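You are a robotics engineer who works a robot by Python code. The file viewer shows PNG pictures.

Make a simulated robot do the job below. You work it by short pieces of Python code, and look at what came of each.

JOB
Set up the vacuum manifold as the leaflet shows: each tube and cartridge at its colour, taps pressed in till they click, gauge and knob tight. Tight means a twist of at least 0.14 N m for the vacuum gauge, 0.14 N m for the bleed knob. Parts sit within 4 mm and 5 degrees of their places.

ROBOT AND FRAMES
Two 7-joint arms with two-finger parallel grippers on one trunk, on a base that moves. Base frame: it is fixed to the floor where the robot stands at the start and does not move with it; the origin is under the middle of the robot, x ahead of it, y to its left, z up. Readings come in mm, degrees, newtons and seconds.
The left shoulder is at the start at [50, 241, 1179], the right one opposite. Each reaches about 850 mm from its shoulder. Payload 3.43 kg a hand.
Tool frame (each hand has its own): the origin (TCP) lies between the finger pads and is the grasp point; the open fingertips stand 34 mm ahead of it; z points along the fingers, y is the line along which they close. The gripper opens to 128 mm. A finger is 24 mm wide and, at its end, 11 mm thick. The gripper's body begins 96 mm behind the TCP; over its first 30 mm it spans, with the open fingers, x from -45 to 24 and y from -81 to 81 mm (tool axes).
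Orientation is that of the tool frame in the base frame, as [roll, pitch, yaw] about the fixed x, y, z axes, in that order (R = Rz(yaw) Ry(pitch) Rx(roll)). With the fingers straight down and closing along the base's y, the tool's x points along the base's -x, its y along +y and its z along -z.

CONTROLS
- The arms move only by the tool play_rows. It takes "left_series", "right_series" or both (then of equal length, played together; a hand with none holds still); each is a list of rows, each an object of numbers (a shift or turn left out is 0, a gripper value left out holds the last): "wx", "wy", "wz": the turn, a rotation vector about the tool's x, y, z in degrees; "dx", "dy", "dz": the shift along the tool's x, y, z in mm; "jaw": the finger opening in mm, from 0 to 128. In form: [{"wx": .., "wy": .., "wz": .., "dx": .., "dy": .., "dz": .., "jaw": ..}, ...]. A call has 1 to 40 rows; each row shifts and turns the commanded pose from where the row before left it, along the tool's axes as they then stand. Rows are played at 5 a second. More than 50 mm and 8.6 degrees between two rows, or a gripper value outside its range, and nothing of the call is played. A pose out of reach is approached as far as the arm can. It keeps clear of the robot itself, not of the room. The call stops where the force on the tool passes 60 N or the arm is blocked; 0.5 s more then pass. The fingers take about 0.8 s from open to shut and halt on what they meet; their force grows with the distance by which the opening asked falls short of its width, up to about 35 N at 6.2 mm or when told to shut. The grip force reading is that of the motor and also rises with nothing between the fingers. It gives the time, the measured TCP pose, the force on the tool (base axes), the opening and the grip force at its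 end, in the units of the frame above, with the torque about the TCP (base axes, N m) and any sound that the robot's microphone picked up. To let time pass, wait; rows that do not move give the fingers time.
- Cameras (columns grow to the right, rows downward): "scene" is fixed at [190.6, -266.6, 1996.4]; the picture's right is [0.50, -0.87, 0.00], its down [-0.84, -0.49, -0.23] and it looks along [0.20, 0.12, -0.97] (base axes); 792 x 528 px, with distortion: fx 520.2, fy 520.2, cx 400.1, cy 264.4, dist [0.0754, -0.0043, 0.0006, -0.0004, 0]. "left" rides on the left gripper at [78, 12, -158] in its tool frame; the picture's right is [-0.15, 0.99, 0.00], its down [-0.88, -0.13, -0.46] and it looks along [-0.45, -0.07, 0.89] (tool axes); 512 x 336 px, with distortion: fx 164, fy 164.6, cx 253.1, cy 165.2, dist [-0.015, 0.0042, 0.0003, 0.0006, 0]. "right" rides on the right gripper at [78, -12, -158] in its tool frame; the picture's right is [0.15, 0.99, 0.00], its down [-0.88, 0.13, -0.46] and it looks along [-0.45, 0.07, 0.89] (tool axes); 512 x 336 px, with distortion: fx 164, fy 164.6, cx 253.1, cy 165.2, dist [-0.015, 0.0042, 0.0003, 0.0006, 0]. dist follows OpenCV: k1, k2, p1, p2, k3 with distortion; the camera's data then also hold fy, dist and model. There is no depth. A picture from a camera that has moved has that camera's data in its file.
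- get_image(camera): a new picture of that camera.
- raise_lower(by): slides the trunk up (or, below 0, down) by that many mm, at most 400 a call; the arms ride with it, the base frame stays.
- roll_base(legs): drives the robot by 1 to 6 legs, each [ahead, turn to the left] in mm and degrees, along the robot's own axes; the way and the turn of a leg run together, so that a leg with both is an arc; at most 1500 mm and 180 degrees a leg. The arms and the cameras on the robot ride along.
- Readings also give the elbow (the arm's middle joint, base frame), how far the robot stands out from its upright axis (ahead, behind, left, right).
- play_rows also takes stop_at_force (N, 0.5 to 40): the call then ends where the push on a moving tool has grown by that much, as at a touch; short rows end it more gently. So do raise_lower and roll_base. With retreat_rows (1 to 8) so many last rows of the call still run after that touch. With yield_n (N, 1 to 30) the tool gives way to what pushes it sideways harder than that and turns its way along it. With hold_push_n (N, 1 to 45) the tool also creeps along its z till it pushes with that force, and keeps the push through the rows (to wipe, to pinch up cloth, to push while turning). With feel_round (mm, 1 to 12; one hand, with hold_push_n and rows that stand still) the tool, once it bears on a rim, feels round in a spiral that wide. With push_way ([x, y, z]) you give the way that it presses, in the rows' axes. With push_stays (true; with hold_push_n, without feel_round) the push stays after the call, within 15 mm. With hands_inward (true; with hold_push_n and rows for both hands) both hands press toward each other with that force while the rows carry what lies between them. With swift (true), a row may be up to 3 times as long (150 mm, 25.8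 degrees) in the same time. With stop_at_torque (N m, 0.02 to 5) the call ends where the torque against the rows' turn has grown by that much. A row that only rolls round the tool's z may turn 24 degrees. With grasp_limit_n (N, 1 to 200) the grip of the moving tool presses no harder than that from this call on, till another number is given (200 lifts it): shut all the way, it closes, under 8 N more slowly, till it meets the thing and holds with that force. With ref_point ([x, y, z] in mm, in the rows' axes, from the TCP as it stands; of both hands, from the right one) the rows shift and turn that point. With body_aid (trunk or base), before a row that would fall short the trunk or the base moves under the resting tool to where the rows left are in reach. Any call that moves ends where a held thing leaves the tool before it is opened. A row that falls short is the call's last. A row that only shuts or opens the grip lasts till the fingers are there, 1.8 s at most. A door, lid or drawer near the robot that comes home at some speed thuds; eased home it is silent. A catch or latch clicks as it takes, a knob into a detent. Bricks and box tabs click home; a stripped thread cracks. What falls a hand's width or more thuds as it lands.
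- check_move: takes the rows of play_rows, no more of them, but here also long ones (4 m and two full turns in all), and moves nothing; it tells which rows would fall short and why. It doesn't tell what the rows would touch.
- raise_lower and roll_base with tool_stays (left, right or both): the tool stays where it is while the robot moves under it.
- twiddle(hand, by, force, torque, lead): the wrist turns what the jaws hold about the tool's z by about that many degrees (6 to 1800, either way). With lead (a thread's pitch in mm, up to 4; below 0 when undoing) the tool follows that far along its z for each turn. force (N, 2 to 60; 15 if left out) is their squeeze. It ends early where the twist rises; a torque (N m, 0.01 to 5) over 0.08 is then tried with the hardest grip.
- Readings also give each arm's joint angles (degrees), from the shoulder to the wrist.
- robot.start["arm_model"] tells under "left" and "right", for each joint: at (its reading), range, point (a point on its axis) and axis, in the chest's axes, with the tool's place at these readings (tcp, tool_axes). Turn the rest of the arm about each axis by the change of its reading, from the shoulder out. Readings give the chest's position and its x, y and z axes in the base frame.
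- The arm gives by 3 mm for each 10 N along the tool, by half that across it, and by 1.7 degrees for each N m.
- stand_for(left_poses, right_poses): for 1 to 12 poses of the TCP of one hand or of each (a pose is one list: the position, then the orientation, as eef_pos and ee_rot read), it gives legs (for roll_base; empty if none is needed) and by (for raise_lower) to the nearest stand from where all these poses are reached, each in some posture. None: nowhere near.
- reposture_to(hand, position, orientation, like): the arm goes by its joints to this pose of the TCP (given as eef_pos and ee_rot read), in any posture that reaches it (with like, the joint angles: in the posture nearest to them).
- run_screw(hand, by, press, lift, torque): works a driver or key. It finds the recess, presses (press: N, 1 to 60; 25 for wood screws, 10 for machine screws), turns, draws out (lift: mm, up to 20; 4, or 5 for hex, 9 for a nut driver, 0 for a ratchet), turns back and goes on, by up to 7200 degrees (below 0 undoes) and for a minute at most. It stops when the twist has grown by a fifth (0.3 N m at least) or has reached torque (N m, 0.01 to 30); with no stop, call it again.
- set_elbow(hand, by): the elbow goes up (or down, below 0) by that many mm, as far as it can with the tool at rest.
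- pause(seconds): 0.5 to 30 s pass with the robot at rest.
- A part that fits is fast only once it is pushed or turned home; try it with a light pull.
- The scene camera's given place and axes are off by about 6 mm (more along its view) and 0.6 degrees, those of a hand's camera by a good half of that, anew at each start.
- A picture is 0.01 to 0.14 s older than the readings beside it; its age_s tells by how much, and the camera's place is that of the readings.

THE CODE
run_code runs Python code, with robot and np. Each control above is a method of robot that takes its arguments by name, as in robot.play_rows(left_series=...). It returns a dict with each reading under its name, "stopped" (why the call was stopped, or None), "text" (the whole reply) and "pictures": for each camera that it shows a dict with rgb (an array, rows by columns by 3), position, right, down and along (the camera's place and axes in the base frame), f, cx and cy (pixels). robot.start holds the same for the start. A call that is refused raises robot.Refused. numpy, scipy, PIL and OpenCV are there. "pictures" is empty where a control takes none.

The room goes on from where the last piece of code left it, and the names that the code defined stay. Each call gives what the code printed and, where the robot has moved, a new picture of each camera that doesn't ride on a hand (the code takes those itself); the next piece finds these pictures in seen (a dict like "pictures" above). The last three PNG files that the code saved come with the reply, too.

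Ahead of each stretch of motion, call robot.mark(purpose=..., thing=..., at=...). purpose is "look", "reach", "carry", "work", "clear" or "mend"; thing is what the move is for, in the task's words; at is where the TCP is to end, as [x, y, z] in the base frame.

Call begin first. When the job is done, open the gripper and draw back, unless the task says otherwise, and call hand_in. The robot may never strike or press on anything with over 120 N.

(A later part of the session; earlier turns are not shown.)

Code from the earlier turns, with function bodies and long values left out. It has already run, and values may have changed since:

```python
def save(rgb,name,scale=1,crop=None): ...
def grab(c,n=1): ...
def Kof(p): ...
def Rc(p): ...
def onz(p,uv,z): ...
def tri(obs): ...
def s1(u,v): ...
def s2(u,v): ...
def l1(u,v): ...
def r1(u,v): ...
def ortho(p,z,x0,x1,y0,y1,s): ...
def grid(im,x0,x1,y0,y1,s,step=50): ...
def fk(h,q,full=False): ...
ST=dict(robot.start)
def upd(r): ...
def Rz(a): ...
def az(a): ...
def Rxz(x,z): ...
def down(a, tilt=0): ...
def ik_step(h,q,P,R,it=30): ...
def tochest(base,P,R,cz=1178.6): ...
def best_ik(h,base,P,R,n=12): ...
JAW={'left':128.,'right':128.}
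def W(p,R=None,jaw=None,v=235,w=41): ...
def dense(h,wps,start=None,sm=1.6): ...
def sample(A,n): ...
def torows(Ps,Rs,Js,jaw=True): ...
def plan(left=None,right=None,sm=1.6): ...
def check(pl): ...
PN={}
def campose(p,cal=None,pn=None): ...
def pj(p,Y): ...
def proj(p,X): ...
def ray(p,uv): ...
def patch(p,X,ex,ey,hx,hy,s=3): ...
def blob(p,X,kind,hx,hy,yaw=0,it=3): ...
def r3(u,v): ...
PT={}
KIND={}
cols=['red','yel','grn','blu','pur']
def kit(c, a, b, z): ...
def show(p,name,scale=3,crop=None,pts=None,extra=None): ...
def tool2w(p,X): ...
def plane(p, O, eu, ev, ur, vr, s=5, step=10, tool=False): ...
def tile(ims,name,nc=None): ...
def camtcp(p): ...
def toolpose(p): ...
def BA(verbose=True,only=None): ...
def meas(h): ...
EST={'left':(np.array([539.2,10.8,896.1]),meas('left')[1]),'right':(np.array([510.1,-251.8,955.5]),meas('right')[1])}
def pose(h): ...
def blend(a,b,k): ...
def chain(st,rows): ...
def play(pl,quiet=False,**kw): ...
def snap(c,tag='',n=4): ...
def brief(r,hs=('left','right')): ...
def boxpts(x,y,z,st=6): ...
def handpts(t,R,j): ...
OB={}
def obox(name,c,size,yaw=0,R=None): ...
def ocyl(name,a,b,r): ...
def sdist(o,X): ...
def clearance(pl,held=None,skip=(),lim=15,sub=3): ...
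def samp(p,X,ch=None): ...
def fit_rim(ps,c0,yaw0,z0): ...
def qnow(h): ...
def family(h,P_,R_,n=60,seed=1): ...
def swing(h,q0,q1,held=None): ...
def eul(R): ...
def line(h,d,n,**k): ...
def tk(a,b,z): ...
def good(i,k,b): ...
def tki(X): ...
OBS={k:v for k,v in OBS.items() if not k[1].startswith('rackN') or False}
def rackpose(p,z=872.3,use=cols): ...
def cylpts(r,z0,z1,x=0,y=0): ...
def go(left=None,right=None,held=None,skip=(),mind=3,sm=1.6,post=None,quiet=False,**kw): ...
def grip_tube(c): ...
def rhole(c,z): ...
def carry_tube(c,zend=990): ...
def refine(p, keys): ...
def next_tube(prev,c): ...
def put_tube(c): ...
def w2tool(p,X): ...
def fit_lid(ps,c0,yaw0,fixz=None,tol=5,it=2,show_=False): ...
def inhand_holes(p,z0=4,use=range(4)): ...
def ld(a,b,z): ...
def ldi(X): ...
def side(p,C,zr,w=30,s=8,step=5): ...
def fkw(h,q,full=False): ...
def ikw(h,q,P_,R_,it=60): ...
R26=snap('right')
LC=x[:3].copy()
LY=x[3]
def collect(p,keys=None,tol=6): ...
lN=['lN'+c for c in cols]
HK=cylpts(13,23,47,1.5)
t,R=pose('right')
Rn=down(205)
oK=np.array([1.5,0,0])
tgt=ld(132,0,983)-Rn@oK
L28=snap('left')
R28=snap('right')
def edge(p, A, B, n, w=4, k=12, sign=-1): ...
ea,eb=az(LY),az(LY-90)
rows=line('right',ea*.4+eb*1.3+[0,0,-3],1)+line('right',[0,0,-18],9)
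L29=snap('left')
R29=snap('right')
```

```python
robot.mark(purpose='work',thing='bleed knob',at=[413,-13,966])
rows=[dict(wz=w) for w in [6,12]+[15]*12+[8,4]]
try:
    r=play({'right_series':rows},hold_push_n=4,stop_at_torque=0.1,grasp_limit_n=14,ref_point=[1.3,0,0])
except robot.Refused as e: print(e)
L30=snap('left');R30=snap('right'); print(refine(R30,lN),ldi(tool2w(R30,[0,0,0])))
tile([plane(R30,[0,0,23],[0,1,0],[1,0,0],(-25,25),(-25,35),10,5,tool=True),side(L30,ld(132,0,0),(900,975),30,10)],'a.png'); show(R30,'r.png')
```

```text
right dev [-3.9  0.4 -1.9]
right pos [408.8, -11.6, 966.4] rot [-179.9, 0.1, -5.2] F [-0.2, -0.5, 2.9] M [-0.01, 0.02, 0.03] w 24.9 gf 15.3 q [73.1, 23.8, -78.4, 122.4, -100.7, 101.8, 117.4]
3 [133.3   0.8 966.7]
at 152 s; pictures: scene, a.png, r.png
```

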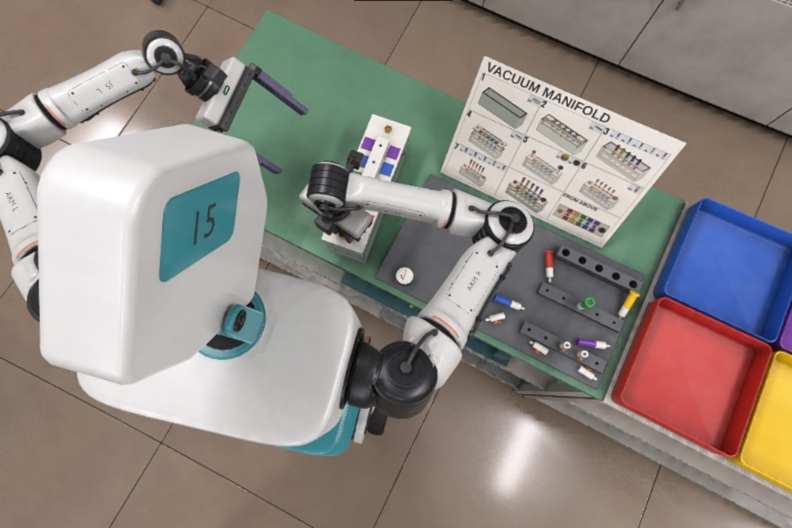

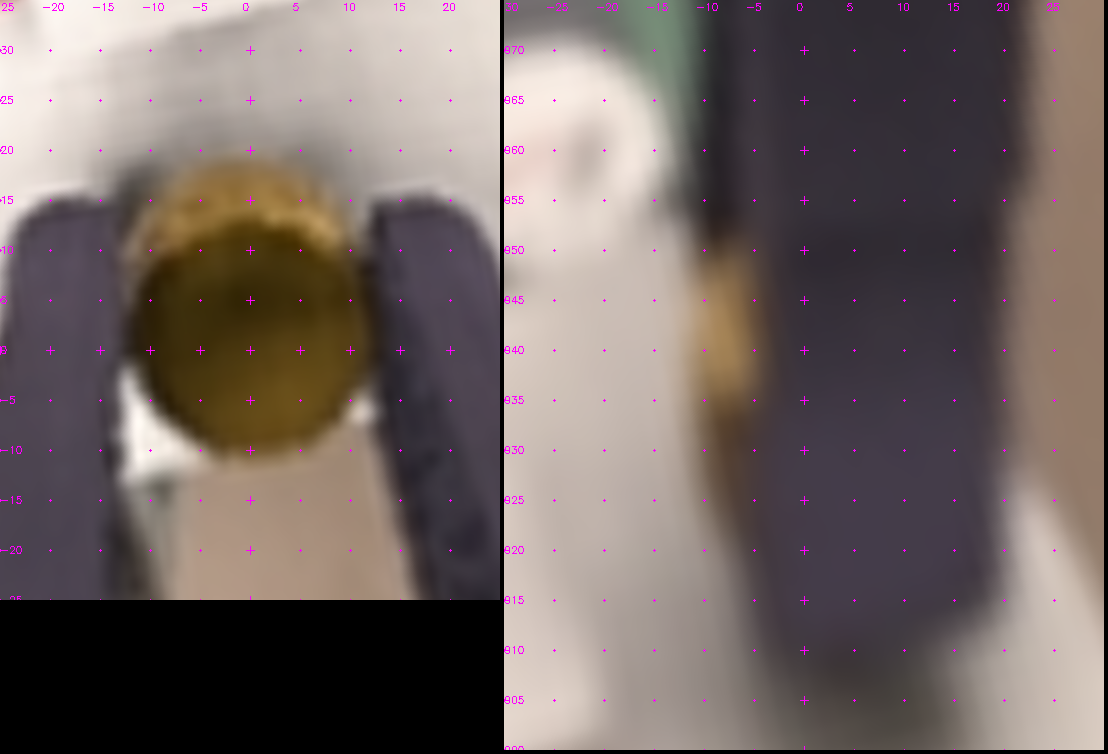

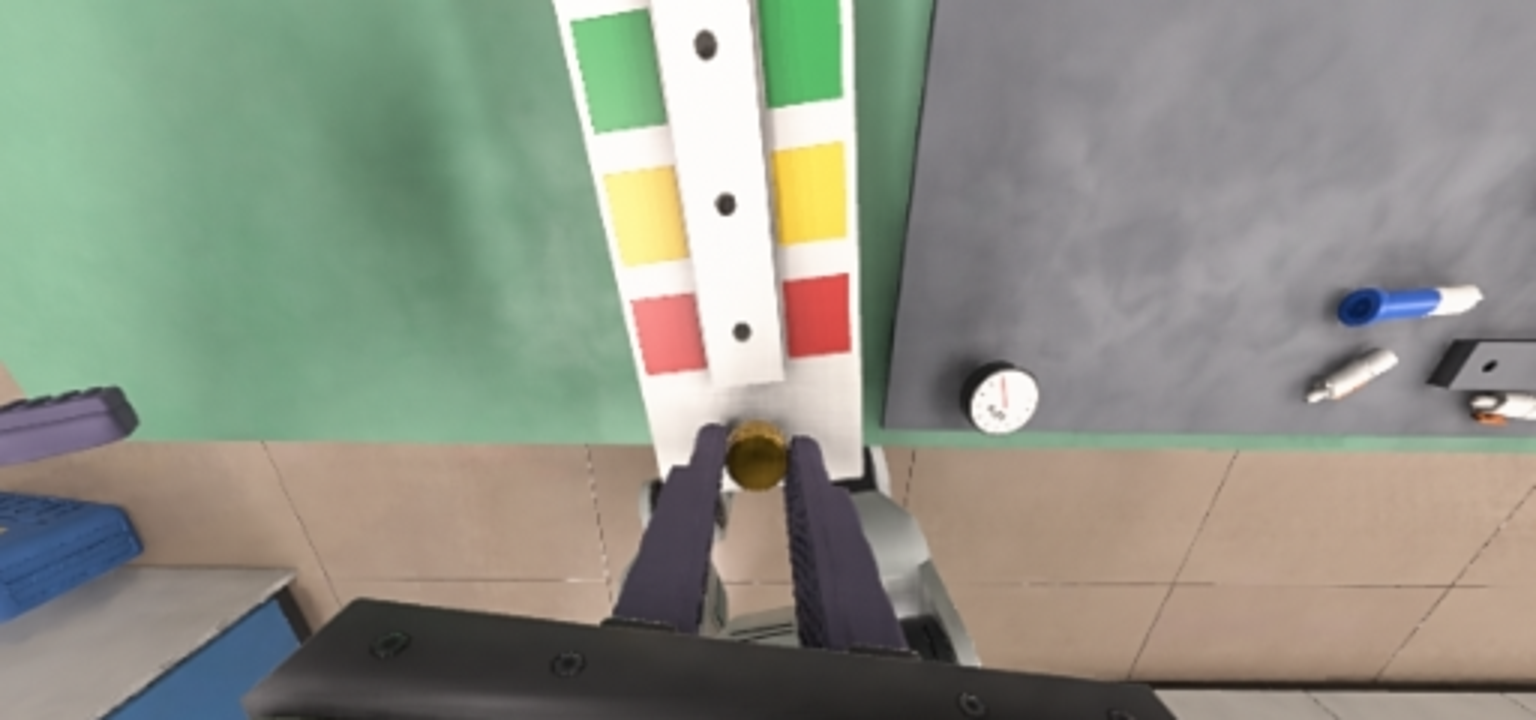

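```python
rows=[dict(jaw=35),dict(dx=1.2,dz=-2.0,wz=-8)]+[dict(wz=-22)]*7+[dict(wz=-10)]
r=play({'right_series':rows},grasp_limit_n=200)
r=upd(robot.twiddle(hand='right',by=720,force=15,torque=0.2,lead=1.0)); brief(r,['right']); print(r['time'])
EST['right']=meas('right'); JAW['right']=r['right_width']
L31=snap('left');R31=snap('right'); print(refine(R31,lN),ldi(tool2w(R31,[0,0,0])))
tile([plane(R31,[0,0,23],[0,1,0],[1,0,0],(-25,25),(-25,35),10,5,tool=True),side(L31,ld(132,0,0),(900,975),30,10)],'a.png'); show(R31,'r.png')
```

```text
right dev [ 0.3 -1.  -0.6]
right pos [410.1, -12.5, 967.9] rot [179.6, 0.2, 167.2] F [0.5, 0.3, -0.3] M [-0.02, -0.04, 0.04] w 35.1 gf 0.1 q [83.1, 25.0, -87.9, 122.4, -96.0, 92.6, -53.8]
right pos [409.8, -12.8, 965.0] rot [179.6, -0.2, -13.1] F [-0.3, -0.7, -0.5] M [-0.01, -0.03, -0.04] w 39.5 gf 0.1 q [71.2, 23.1, -77.1, 121.8, -102.0, 103.8, 124.8]
  > left_mean force: [-0.09, -0.02, -0.22]
  > right_mean force: [-0.1, -0.11, 0.04]
  > fingers rolled: 720.0
  > strokes: 5
193.6
3 [131.5   0.3 965.1]
at 194 s; pictures: scene, a.png, r.png
```

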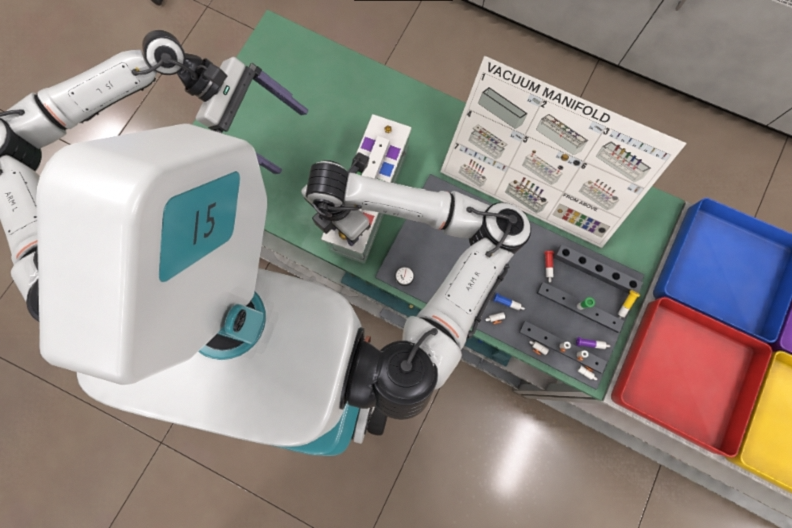

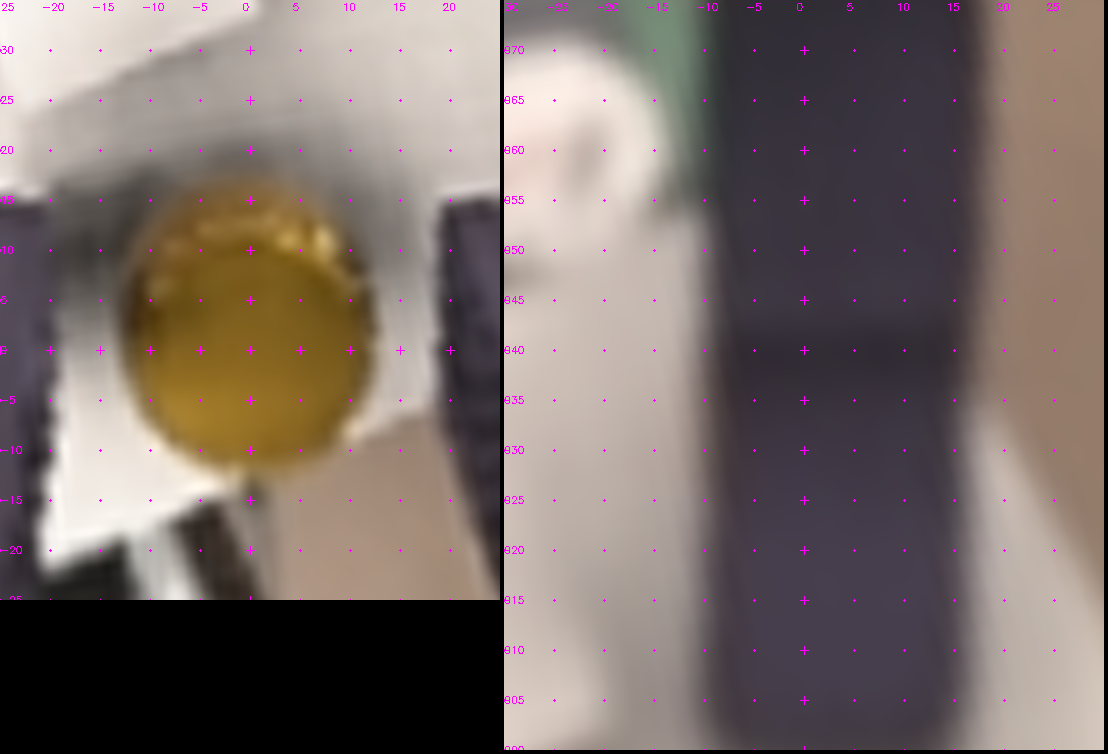

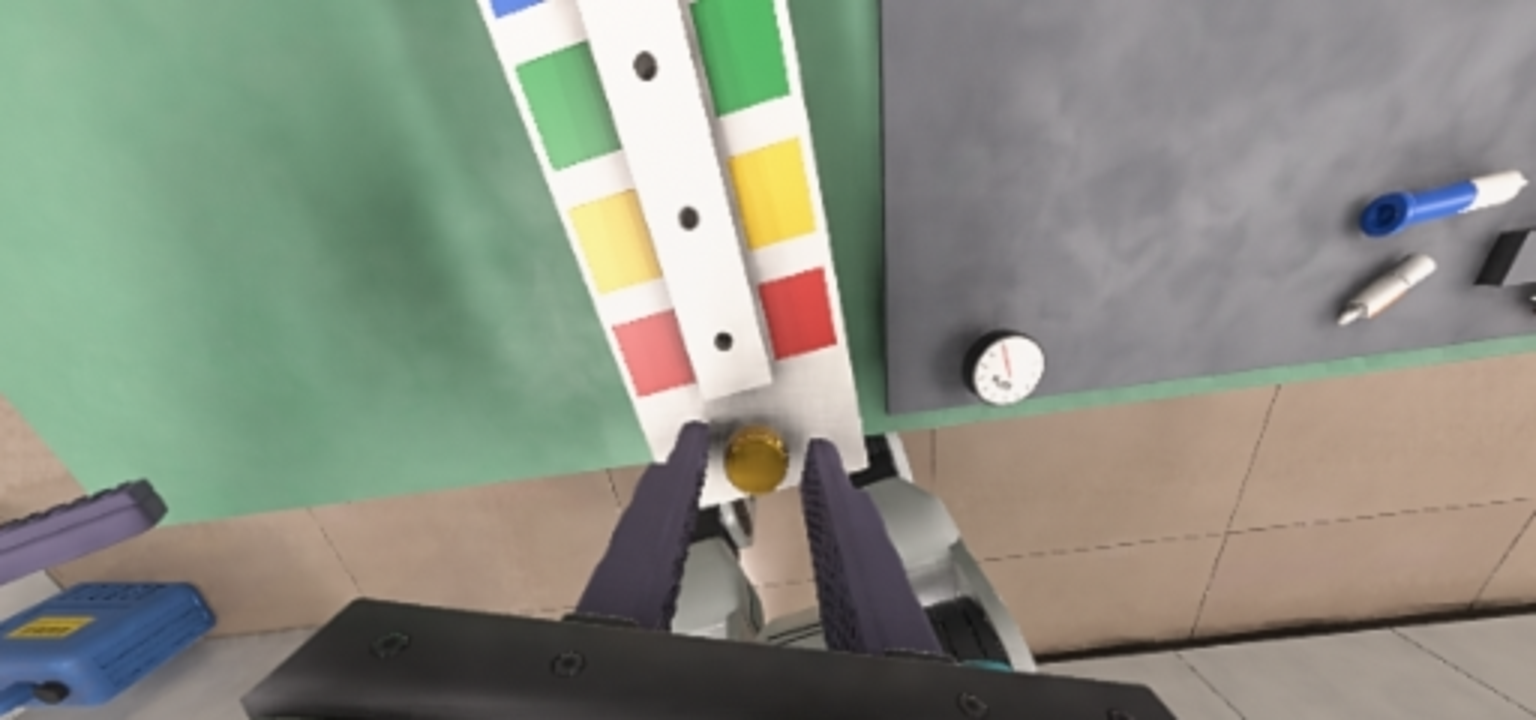

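```python
def rollrows(a,step,**k):
    n=int(np.ceil(abs(a)/step))+1; w=np.ones(n); w[0]=w[-1]=.5; w*=a/w.sum()
    return [dict(wz=float(x),**k) for x in w]
def stroke(back,fwd,opening,dz=0,lim=11,tq=.09,step=15,shift=(0,0)):
    rows=rollrows(-back,23); rows[0].update(dz=dz,dx=shift[0],dy=shift[1],wz=max(rows[0]['wz'],-8)); 
    rows=([dict(jaw=opening)] if ST['right_width']<opening-2 else [])+rows+[dict(jaw=0)]
    r=play({'right_series':rows},grasp_limit_n=lim,quiet=True); y0=r['right_ee_rot'][2]; m0=r['right_moment'][2]
    r=play({'right_series':rollrows(fwd,step)},stop_at_torque=tq,grasp_limit_n=lim,quiet=True)
    print('turned',round((y0-r['right_ee_rot'][2])%360,1),'M0',m0); brief(r,['right']); return r
r=stroke(235,240,34,dz=-.5,shift=(-.4,0))
R32=snap('right'); print(refine(R32,lN),ldi(tool2w(R32,[0,0,0])))
tile([plane(R32,[0,0,23],[0,1,0],[1,0,0],(-25,25),(-25,35),10,5,tool=True)],'a.png')
```

```text
turned 152.8 M0 -0.04
right pos [410.7, -12.0, 965.2] rot [179.7, -0.1, 66.6] F [0.1, -0.2, -0.1] M [0.01, 0.01, -0.05] w 24.9 gf 8.7 q [80.3, 24.3, -85.9, 122.0, -97.7, 95.0, 46.9]
  > stopped in row 12 (right hand): the torque grew by the amount asked; the commanded pose is now the measured one
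5 [132.2   0.8 965.5]
at 201 s; pictures: scene, a.png
```

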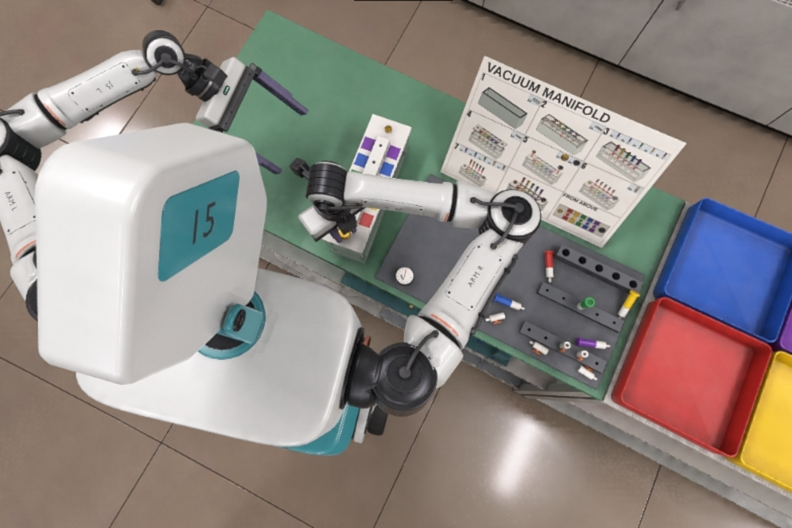

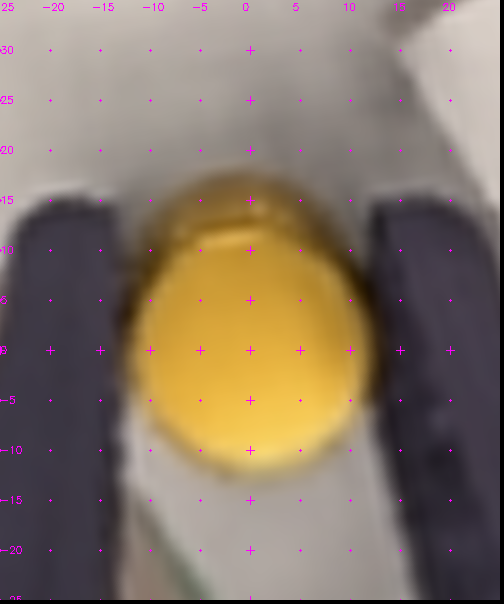

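```python
t0=ST['time']
play({'right_series':[dict(jaw=0)]},grasp_limit_n=200,quiet=True)
r=upd(robot.twiddle(hand='right',by=70,force=20,torque=0.2,lead=1.0)); brief(r,['right']); print(r['time']-t0)
EST['right']=meas('right'); JAW['right']=r['right_width']
L33=snap('left');R33=snap('right');S33=snap('scene'); print(refine(R33,lN),ldi(tool2w(R33,[0,0,0])))
tile([plane(R33,[0,0,23],[0,1,0],[1,0,0],(-25,25),(-25,35),10,5,tool=True),side(L33,ld(132,0,0),(900,975),30,10)],'a.png'); show(R33,'r.png')
x=fit_lid([S33,L33],LC,LY)
```

```text
right pos [410.7, -12.0, 965.2] rot [179.7, 0.0, 53.8] F [-0.2, 0.0, 0.7] M [-0.02, 0.01, 0.01] w 38.6 gf 0.1 q [79.6, 24.3, -85.2, 122.0, -98.0, 95.5, 59.3]
  > left_mean force: [-0.07, -0.08, 0.11]
  > right_mean force: [0.16, 0.28, 0.06]
  > fingers rolled: 2.0
  > strokes: 2
  > stopped: the twist at the wrist rose to the torque asked for
11.399999999999977
5 [132.    0.8 965.6]
lid fit [540.68, 10.72, 929.42, 189.53] [('s', -42), ('s', -84), ('l', 84), ('l', 42), ('l', 0), ('l', -42), ('l', -84)] rms 0.06
at 212 s; pictures: scene, a.png, r.png
```

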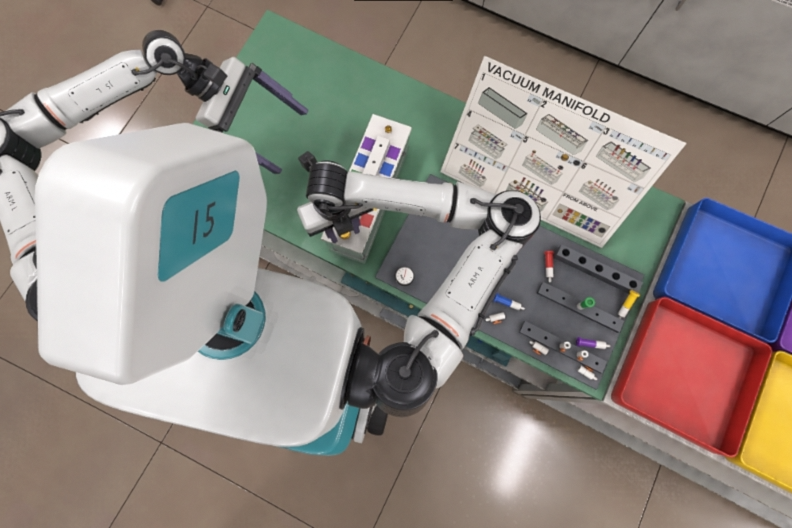

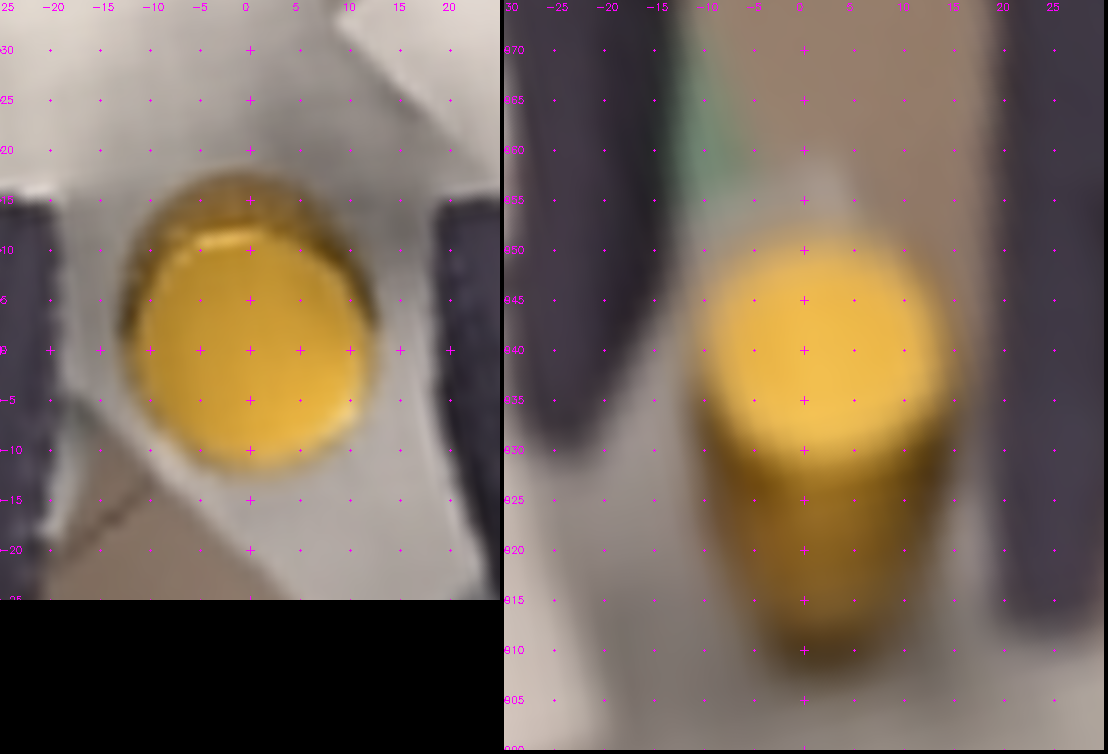

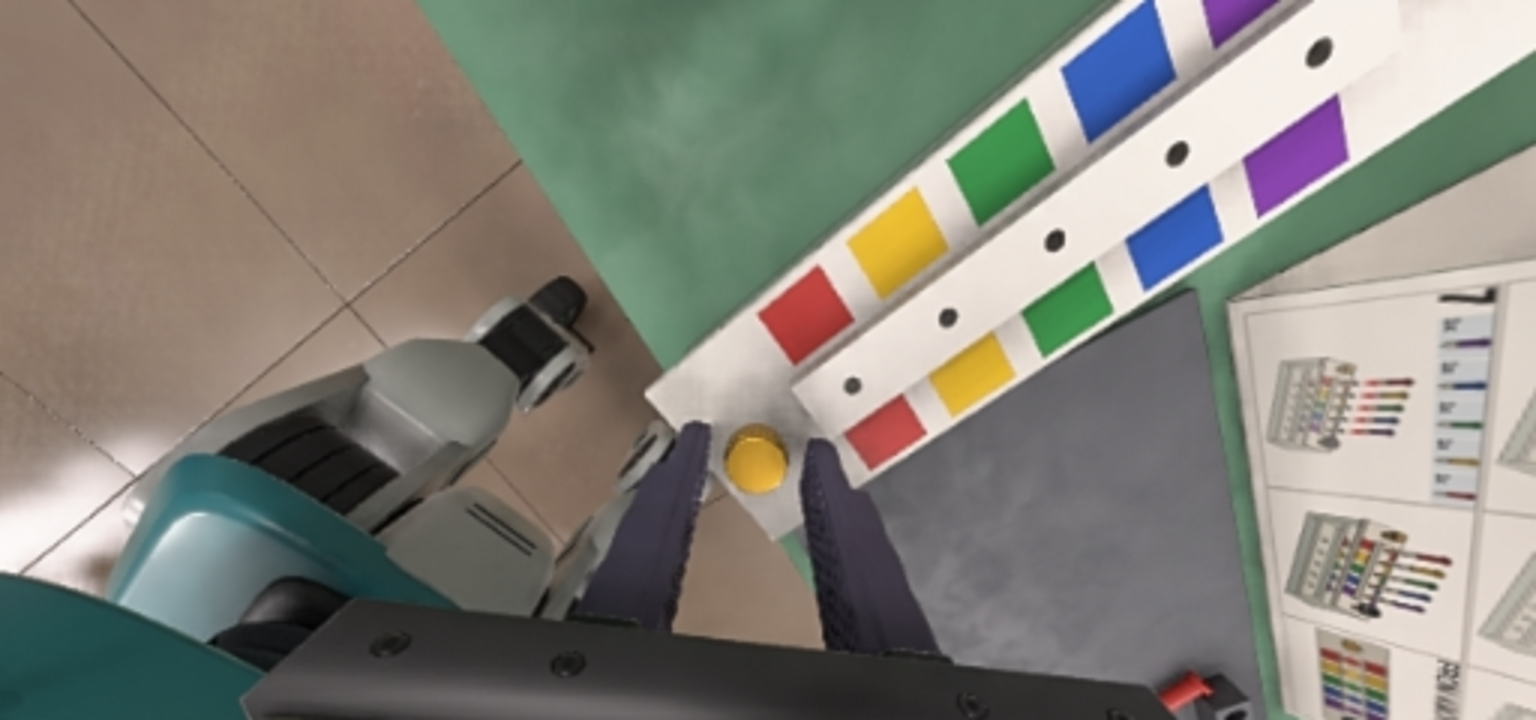

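```python
def setlid(x):
    global LC,LY,ea,eb
    LC=np.array(x[:3]);LY=x[3];ea,eb=az(LY),az(LY-90)
    for i,c in enumerate(cols): PT['lN'+c]=ld((2-i)*42,0,LC[2])
    obox('lid',ld(0,0,909.4),[314,94,12],LY); obox('ridge',ld(0,0,922.4),[208,28,14],LY)
# keep the old lid pose's sightings under other names for the camera fit
for (i,k) in [k for k in OBS if k[1].startswith('lN')]:
    b=OBS.pop((i,k))
    if i<=R28['id']: OBS[(i,'lO'+k[2:])]=b; PT['lO'+k[2:]]=PT[k].copy()
setlid(x)
for p in (S33,L33,R33): PN.pop(p['id'],None) if p is R33 else None; print(collect(p,lN+['gauge'],tol=2.5))
sd=BA()
LH=np.array([PT[k] for k in lN]); d=LH[0]-LH[4]; x=np.r_[LH.mean(0),np.degrees(np.arctan2(d[1],d[0]))%360]; print(np.round(x,2).tolist(),PT['gauge']); setlid(x)
GA=PT['gauge'].copy(); OB.pop('studR'); ocyl('knob',ld(132,0,915),ld(132,0,941),13); ocyl('studP',ld(-132,0,915),ld(-132,0,931.5),4)
t,R=pose('right')
robot.mark(purpose='reach',thing='vacuum gauge',at=[GA[0],GA[1],858])
r=go(right=[W(t+[0,0,26],R,v=110),W([428,-120,975],down(130),jaw=60),W([GA[0],GA[1],895],down(150)),W([GA[0],GA[1],857],down(150),v=90)],post=('right',[dict(jaw=0)]),grasp_limit_n=200)
R34=snap('right'); show(R34,'r.png')
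tile([plane(R34,[0,0,18.5],[0,1,0],[1,0,0],(-30,30),(-30,30),10,5,tool=True)],'a.png')
b=blob(R34,tool2w(R34,[0,0,18.5]),'bright',27,27); print(w2tool(R34,b['X']),b['area'])
```

```text
['lNblu', 'lNpur', 'gauge']
['lNred', 'lNyel', 'lNgrn', 'lNblu', 'lNpur']
['lNred', 'lNyel', 'lNgrn', 'lNblu', 'lNpur']
scene [-1.22, -4.73, -5.64, 0.03, 0.24, 0.1] +- [2.51, 2.0, 1.25, 0.12, 0.09, 0.05]
left [-0.73, -2.04, -0.67, 0.02, -0.05, -0.01] +- [0.6, 0.46, 0.9, 0.07, 0.06, 0.05]
right [0.42, 1.66, 1.78, -0.12, 0.1, 0.04] +- [0.35, 0.33, 0.86, 0.06, 0.05, 0.05]
{0: 0.09, 2: 0.15, 5: 0.11, 8: 0.07, 11: 0.07, 1: 0.11, 4: 0.09, 7: 0.14, 10: 0.11, 13: 0.1, 16: 0.1, 15: 0.1, 19: 0.03, 21: 0.05, 24: 0.06, 17: 0.07, 27: 0.09, 36: 0.03, 37: 0.03, 33: 0.06, 31: 0.08, 56: 0.04, 59: 0.03, 57: 0.03, 58: 0.02, 60: 0.05, 71: 0.09, 69: 0.03, 70: 0.02}
[540.55, 10.41, 929.49, 189.67] [ 412.5 -158.8  838.7]
clear: {('right', 'ridge'): (4.5, 1), ('right', 'knob'): (6.0, 2), ('right', 'gauge'): (9.8, 17)}
check: 17 rows; every row is in reach
right dev [ 1.3  1.1 -1.1]
right pos [413.8, -157.7, 855.9] rot [-179.8, 0.1, 150.0] F [-0.1, -0.6, 1.0] M [-0.02, -0.02, 0.03] w 40.9 gf 34.8 q [66.6, 54.9, -97.5, 134.3, -118.4, 81.1, -51.1]
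[-0.4  0.  18.5] 1050.7777777777778
at 217 s; pictures: scene, r.png, a.png
```

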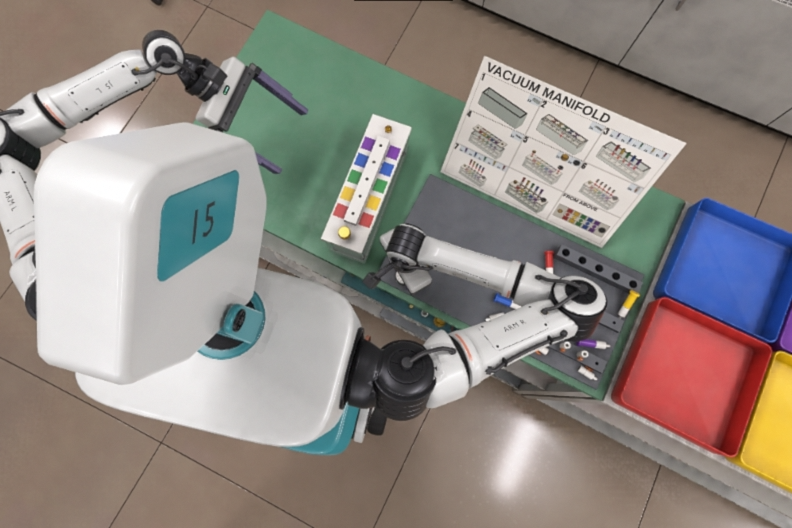

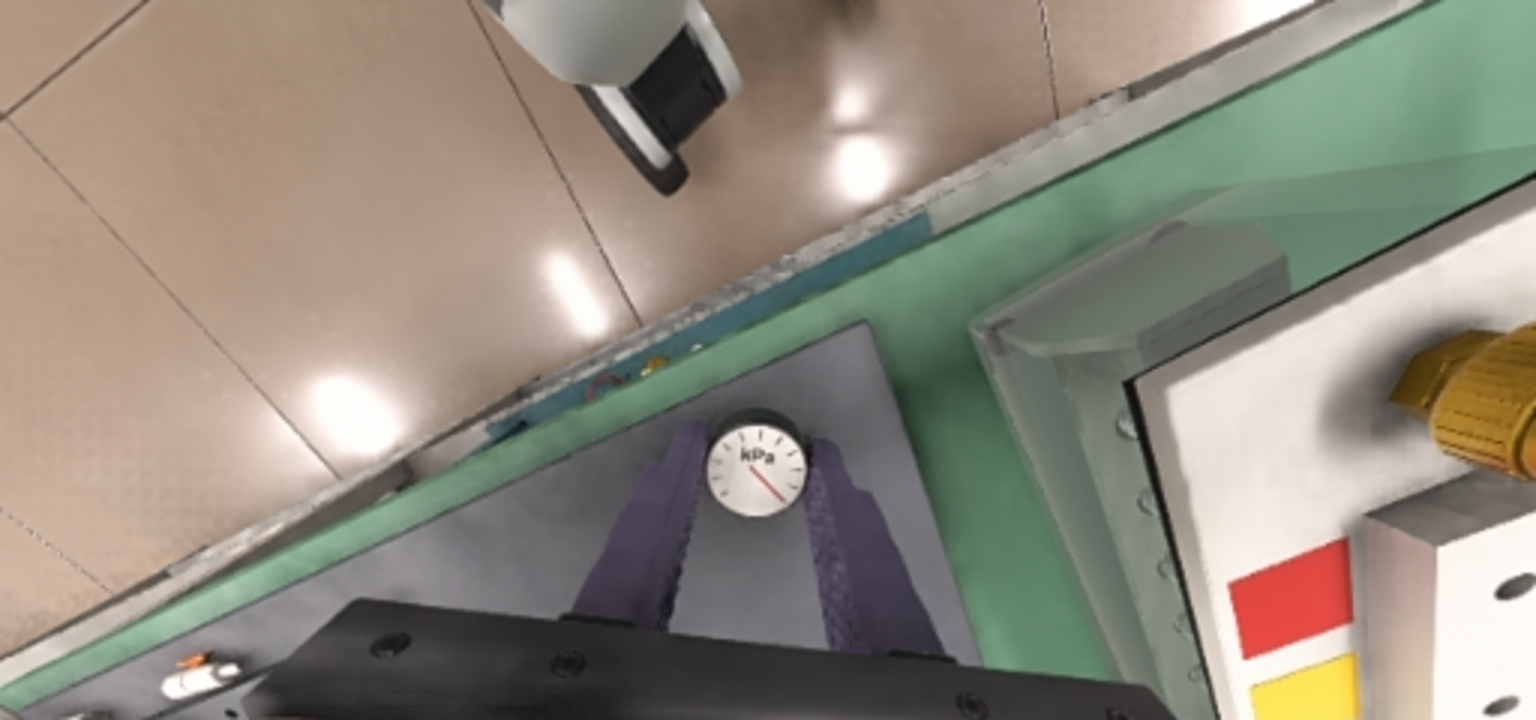

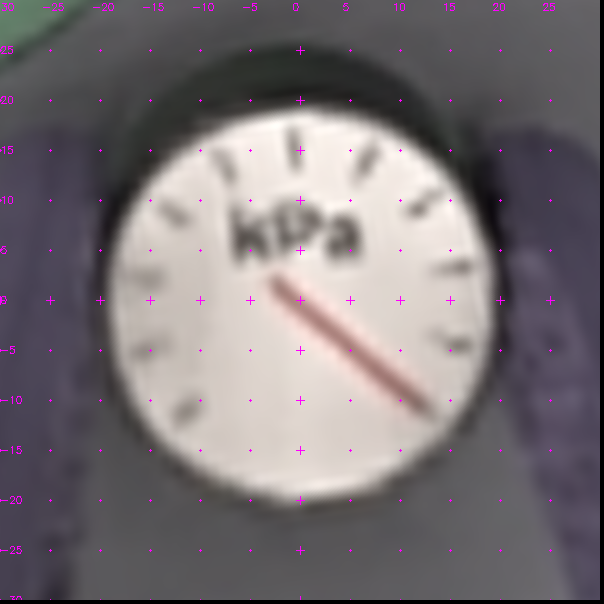

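```python
OB.pop('gauge'); KIND.pop('gauge'); HG=np.r_[cylpts(20.5,18,38),cylpts(8,38,53)]
t,R=pose('right'); Rn=down(190); oG=np.array([-.2,0,0]); tgt=ld(-132,0,990.5)-Rn@oG
robot.mark(purpose='carry',thing='vacuum gauge',at=[tgt[0],tgt[1],975])
r=go(right=[W(t+[2,0,30],R,v=110),W([520,-110,1000],down(168)),W(tgt+[-6,-6,16],Rn,v=200),W(tgt,Rn,v=60)],held={'right':HG},skip=['mat','table'],sm=2)
L35=snap('left');R35=snap('right'); show(R35,'r.png')
print(refine(R35,lN),refine(L35,lN),PN[R35['id']])
b=blob(R35,tool2w(R35,[0,0,18]),'bright',27,27); print('in hand',w2tool(R35,b['X']),b['area'])
print('axis by right picture',ldi(tool2w(R35,oG+[0,0,52])),'EST',ldi(EST['right'][0]+EST['right'][1]@(oG+[0,0,52])))
tile([side(L35,ld(-132,0,0),(900,985),35,9)],'a.png')
```

```text
clear: {('right', 'studP'): (7.1, 14)}
check: 14 rows; every row is in reach
right dev [-0.5 -0.2 -0.5]
right pos [670.0, 32.3, 990.0] rot [-179.9, 0.0, -170.2] F [0.1, -0.3, -1.2] M [0.01, -0.02, 0.01] w 40.9 gf 34.8 q [87.2, 11.4, -85.5, 57.0, -94.5, 91.8, -128.0]
3 5 [ 0.1 -0.2  0.1 -0.   0.  -0. ]
in hand [13.   0.2 18. ] 180.11111111111111
axis by right picture [-131.5   -0.3  938.4] EST [-131.6    0.   938.3]
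at 220 s; pictures: scene, r.png, a.png
```

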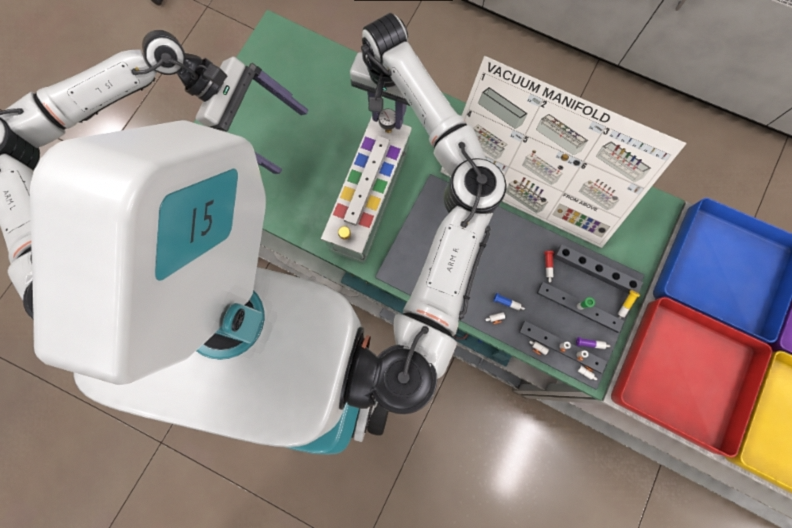

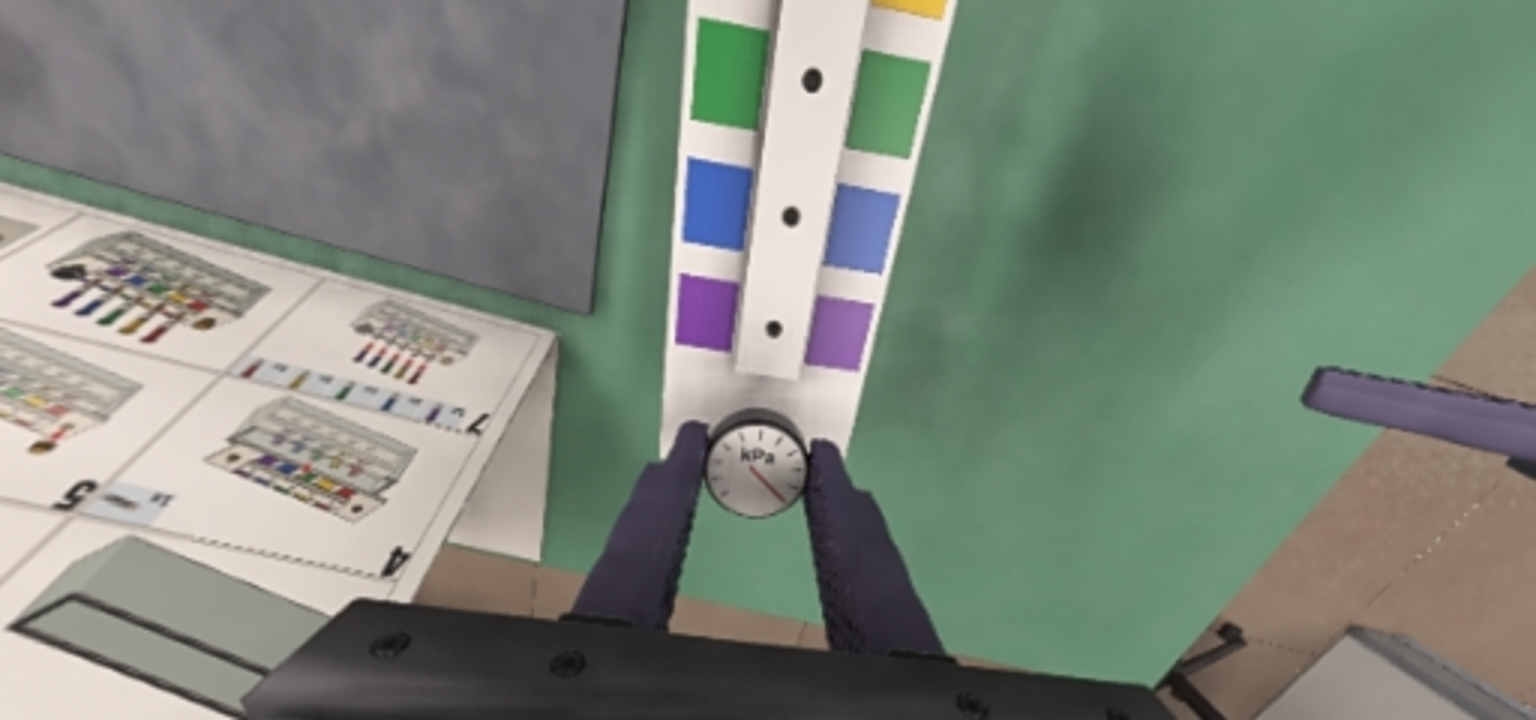

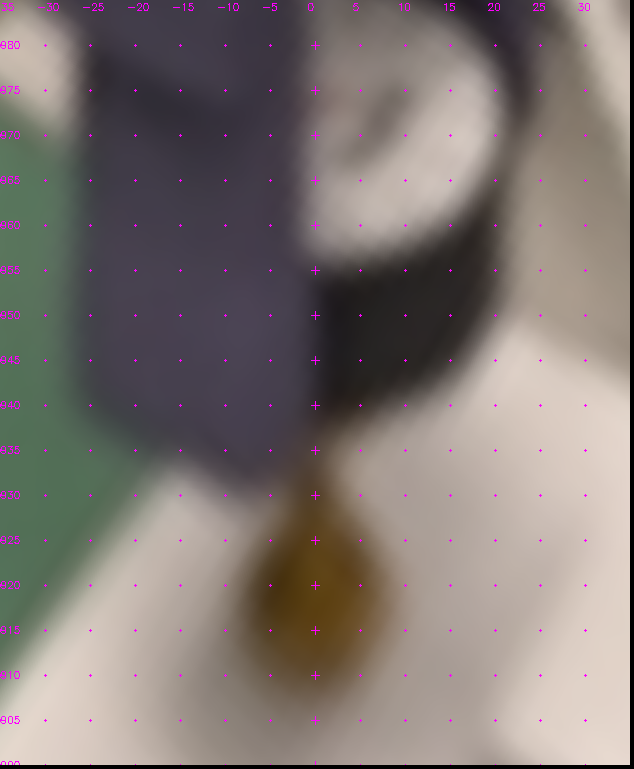

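```python
rows=line('right',ea*-.5+eb*.2+[0,0,-3],1)+line('right',[0,0,-20],10)
r=play({'right_series':rows},stop_at_force=5)
L36=snap('left');R36=snap('right'); print(refine(R36,lN))
print('boss bottom',ldi(tool2w(R36,oG+[0,0,52])))
tile([plane(R36,[0,0,18.5],[0,1,0],[1,0,0],(-30,30),(-30,30),10,5,tool=True),side(L36,ld(-132,0,0),(900,985),35,9)],'a.png')
```

```text
right dev [-0.3 -0.2  5.7]
right pos [670.3, 32.6, 973.0] rot [-179.9, -0.1, -170.2] F [0.3, 1.6, -1.1] M [-0.03, 0.04, 0.02] w 40.9 gf 35.3 q [85.7, 11.2, -86.1, 56.5, -95.2, 90.2, -128.2]
  > stopped in row 11 (right hand): the force on the tool changed by as much as was asked; the commanded pose now lies on the row's line, as far along as the tool got
3
boss bottom [-132.3    0.   921.1]
at 223 s; pictures: scene, a.png
```

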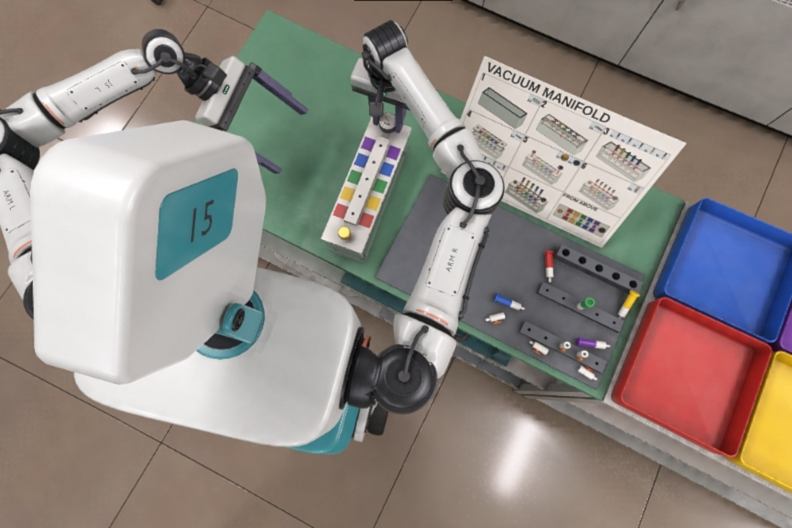

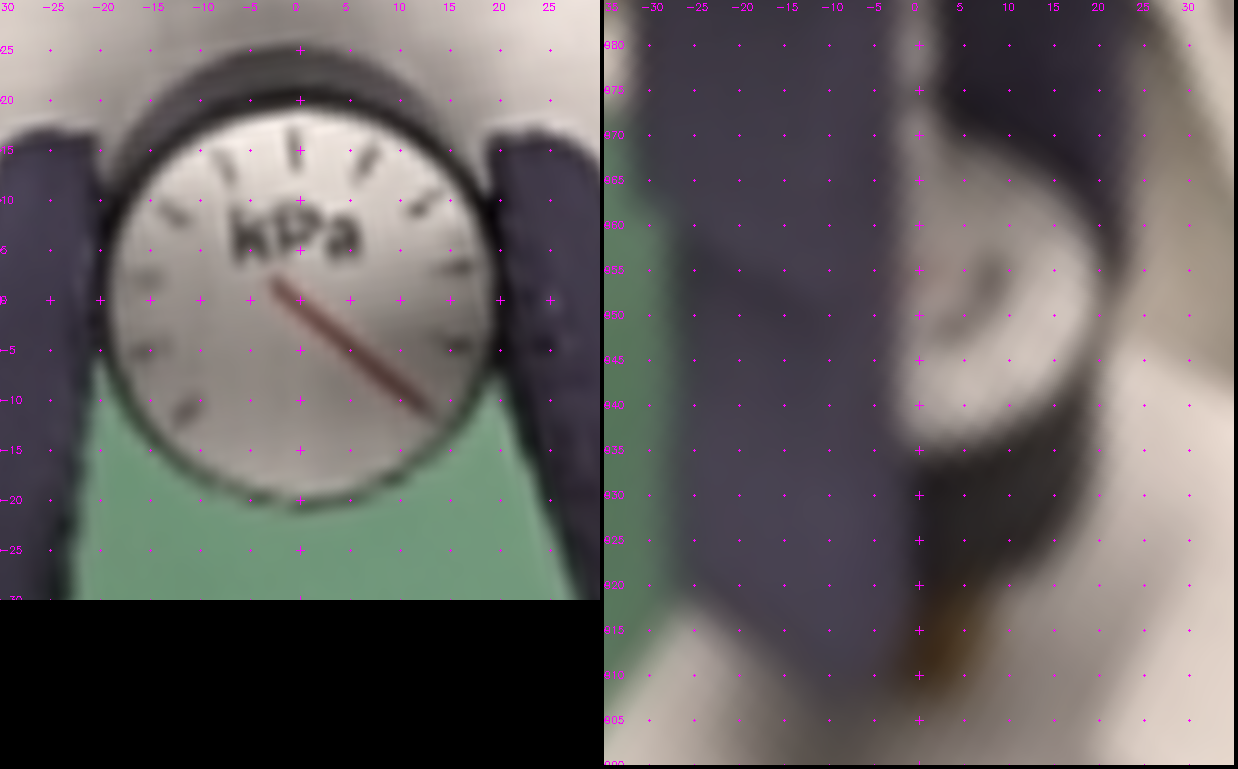

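```python
robot.mark(purpose='work',thing='vacuum gauge',at=[670.3,32.6,970])
r=play({'right_series':rollrows(265,17)},hold_push_n=4,stop_at_torque=0.1,grasp_limit_n=12)
R37=snap('right'); ims=[plane(R37,[0,0,18.5],[0,1,0],[1,0,0],(-30,30),(-30,30),8,5,tool=True)]
n=0
while not r['stopped'] and n<2:
    r=stroke(265,265,51,dz=.5,step=17); n+=1
    p=snap('right'); ims.append(plane(p,[0,0,18.5],[0,1,0],[1,0,0],(-30,30),(-30,30),8,5,tool=True))
tile(ims,'a.png')
```

```text
right dev [ 0.5 -0.8 -1.1]
right pos [671.0, 32.3, 971.9] rot [-180.0, -0.1, -75.2] F [-1.6, 1.7, 1.4] M [-0.08, 0.02, 0.04] w 41.4 gf 12.4 q [82.3, 10.7, -79.3, 56.4, -101.4, 93.4, 136.3]
turned 265.2 M0 0.0
right pos [670.6, 31.4, 968.7] rot [180.0, 0.4, -78.1] F [-2.2, 2.5, 0.5] M [0.04, 0.0, 0.02] w 40.7 gf 9.5 q [82.0, 11.2, -79.4, 56.8, -101.2, 92.9, 139.0]
turned 265.2 M0 -0.04
right pos [669.6, 32.1, 968.4] rot [179.9, -0.1, -81.4] F [-1.4, 0.7, 0.6] M [0.0, -0.01, 0.06] w 41.0 gf 10.0 q [82.1, 10.7, -79.8, 56.3, -101.2, 93.0, 142.2]
at 244 s; pictures: scene, a.png
```

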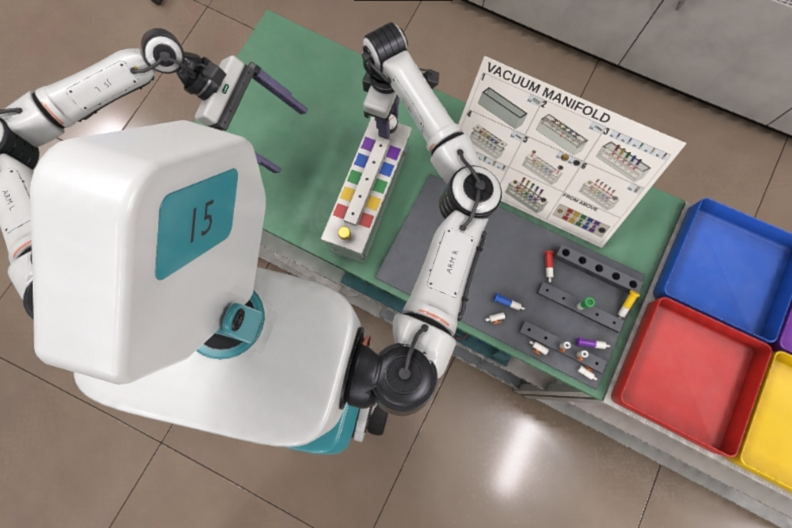

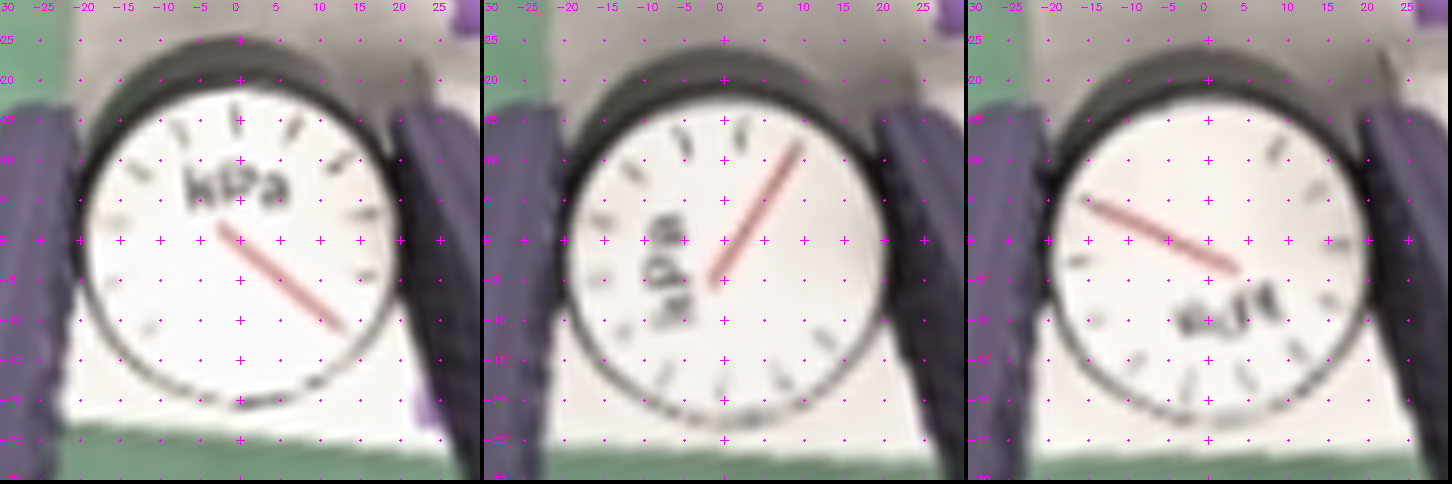

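```python
n=0; ims=[]
while not r['stopped'] and n<3:
    r=stroke(275 if n==0 else 268,265,51,dz=.3,step=15); n+=1
    p=snap('right'); ims.append(plane(p,[0,0,18.5],[0,1,0],[1,0,0],(-30,30),(-30,30),8,5,tool=True))
tile(ims,'a.png')
```

```text
turned 264.7 M0 -0.03
right pos [669.8, 31.7, 967.7] rot [180.0, 0.3, -74.2] F [-0.4, 1.9, 0.2] M [0.01, 0.06, -0.09] w 40.8 gf 9.3 q [82.3, 11.2, -80.4, 56.7, -100.5, 92.3, 135.1]
  > stopped in row 19 (right hand): the torque grew by the amount asked; the commanded pose is now the measured one
at 254 s; pictures: scene, a.png
```

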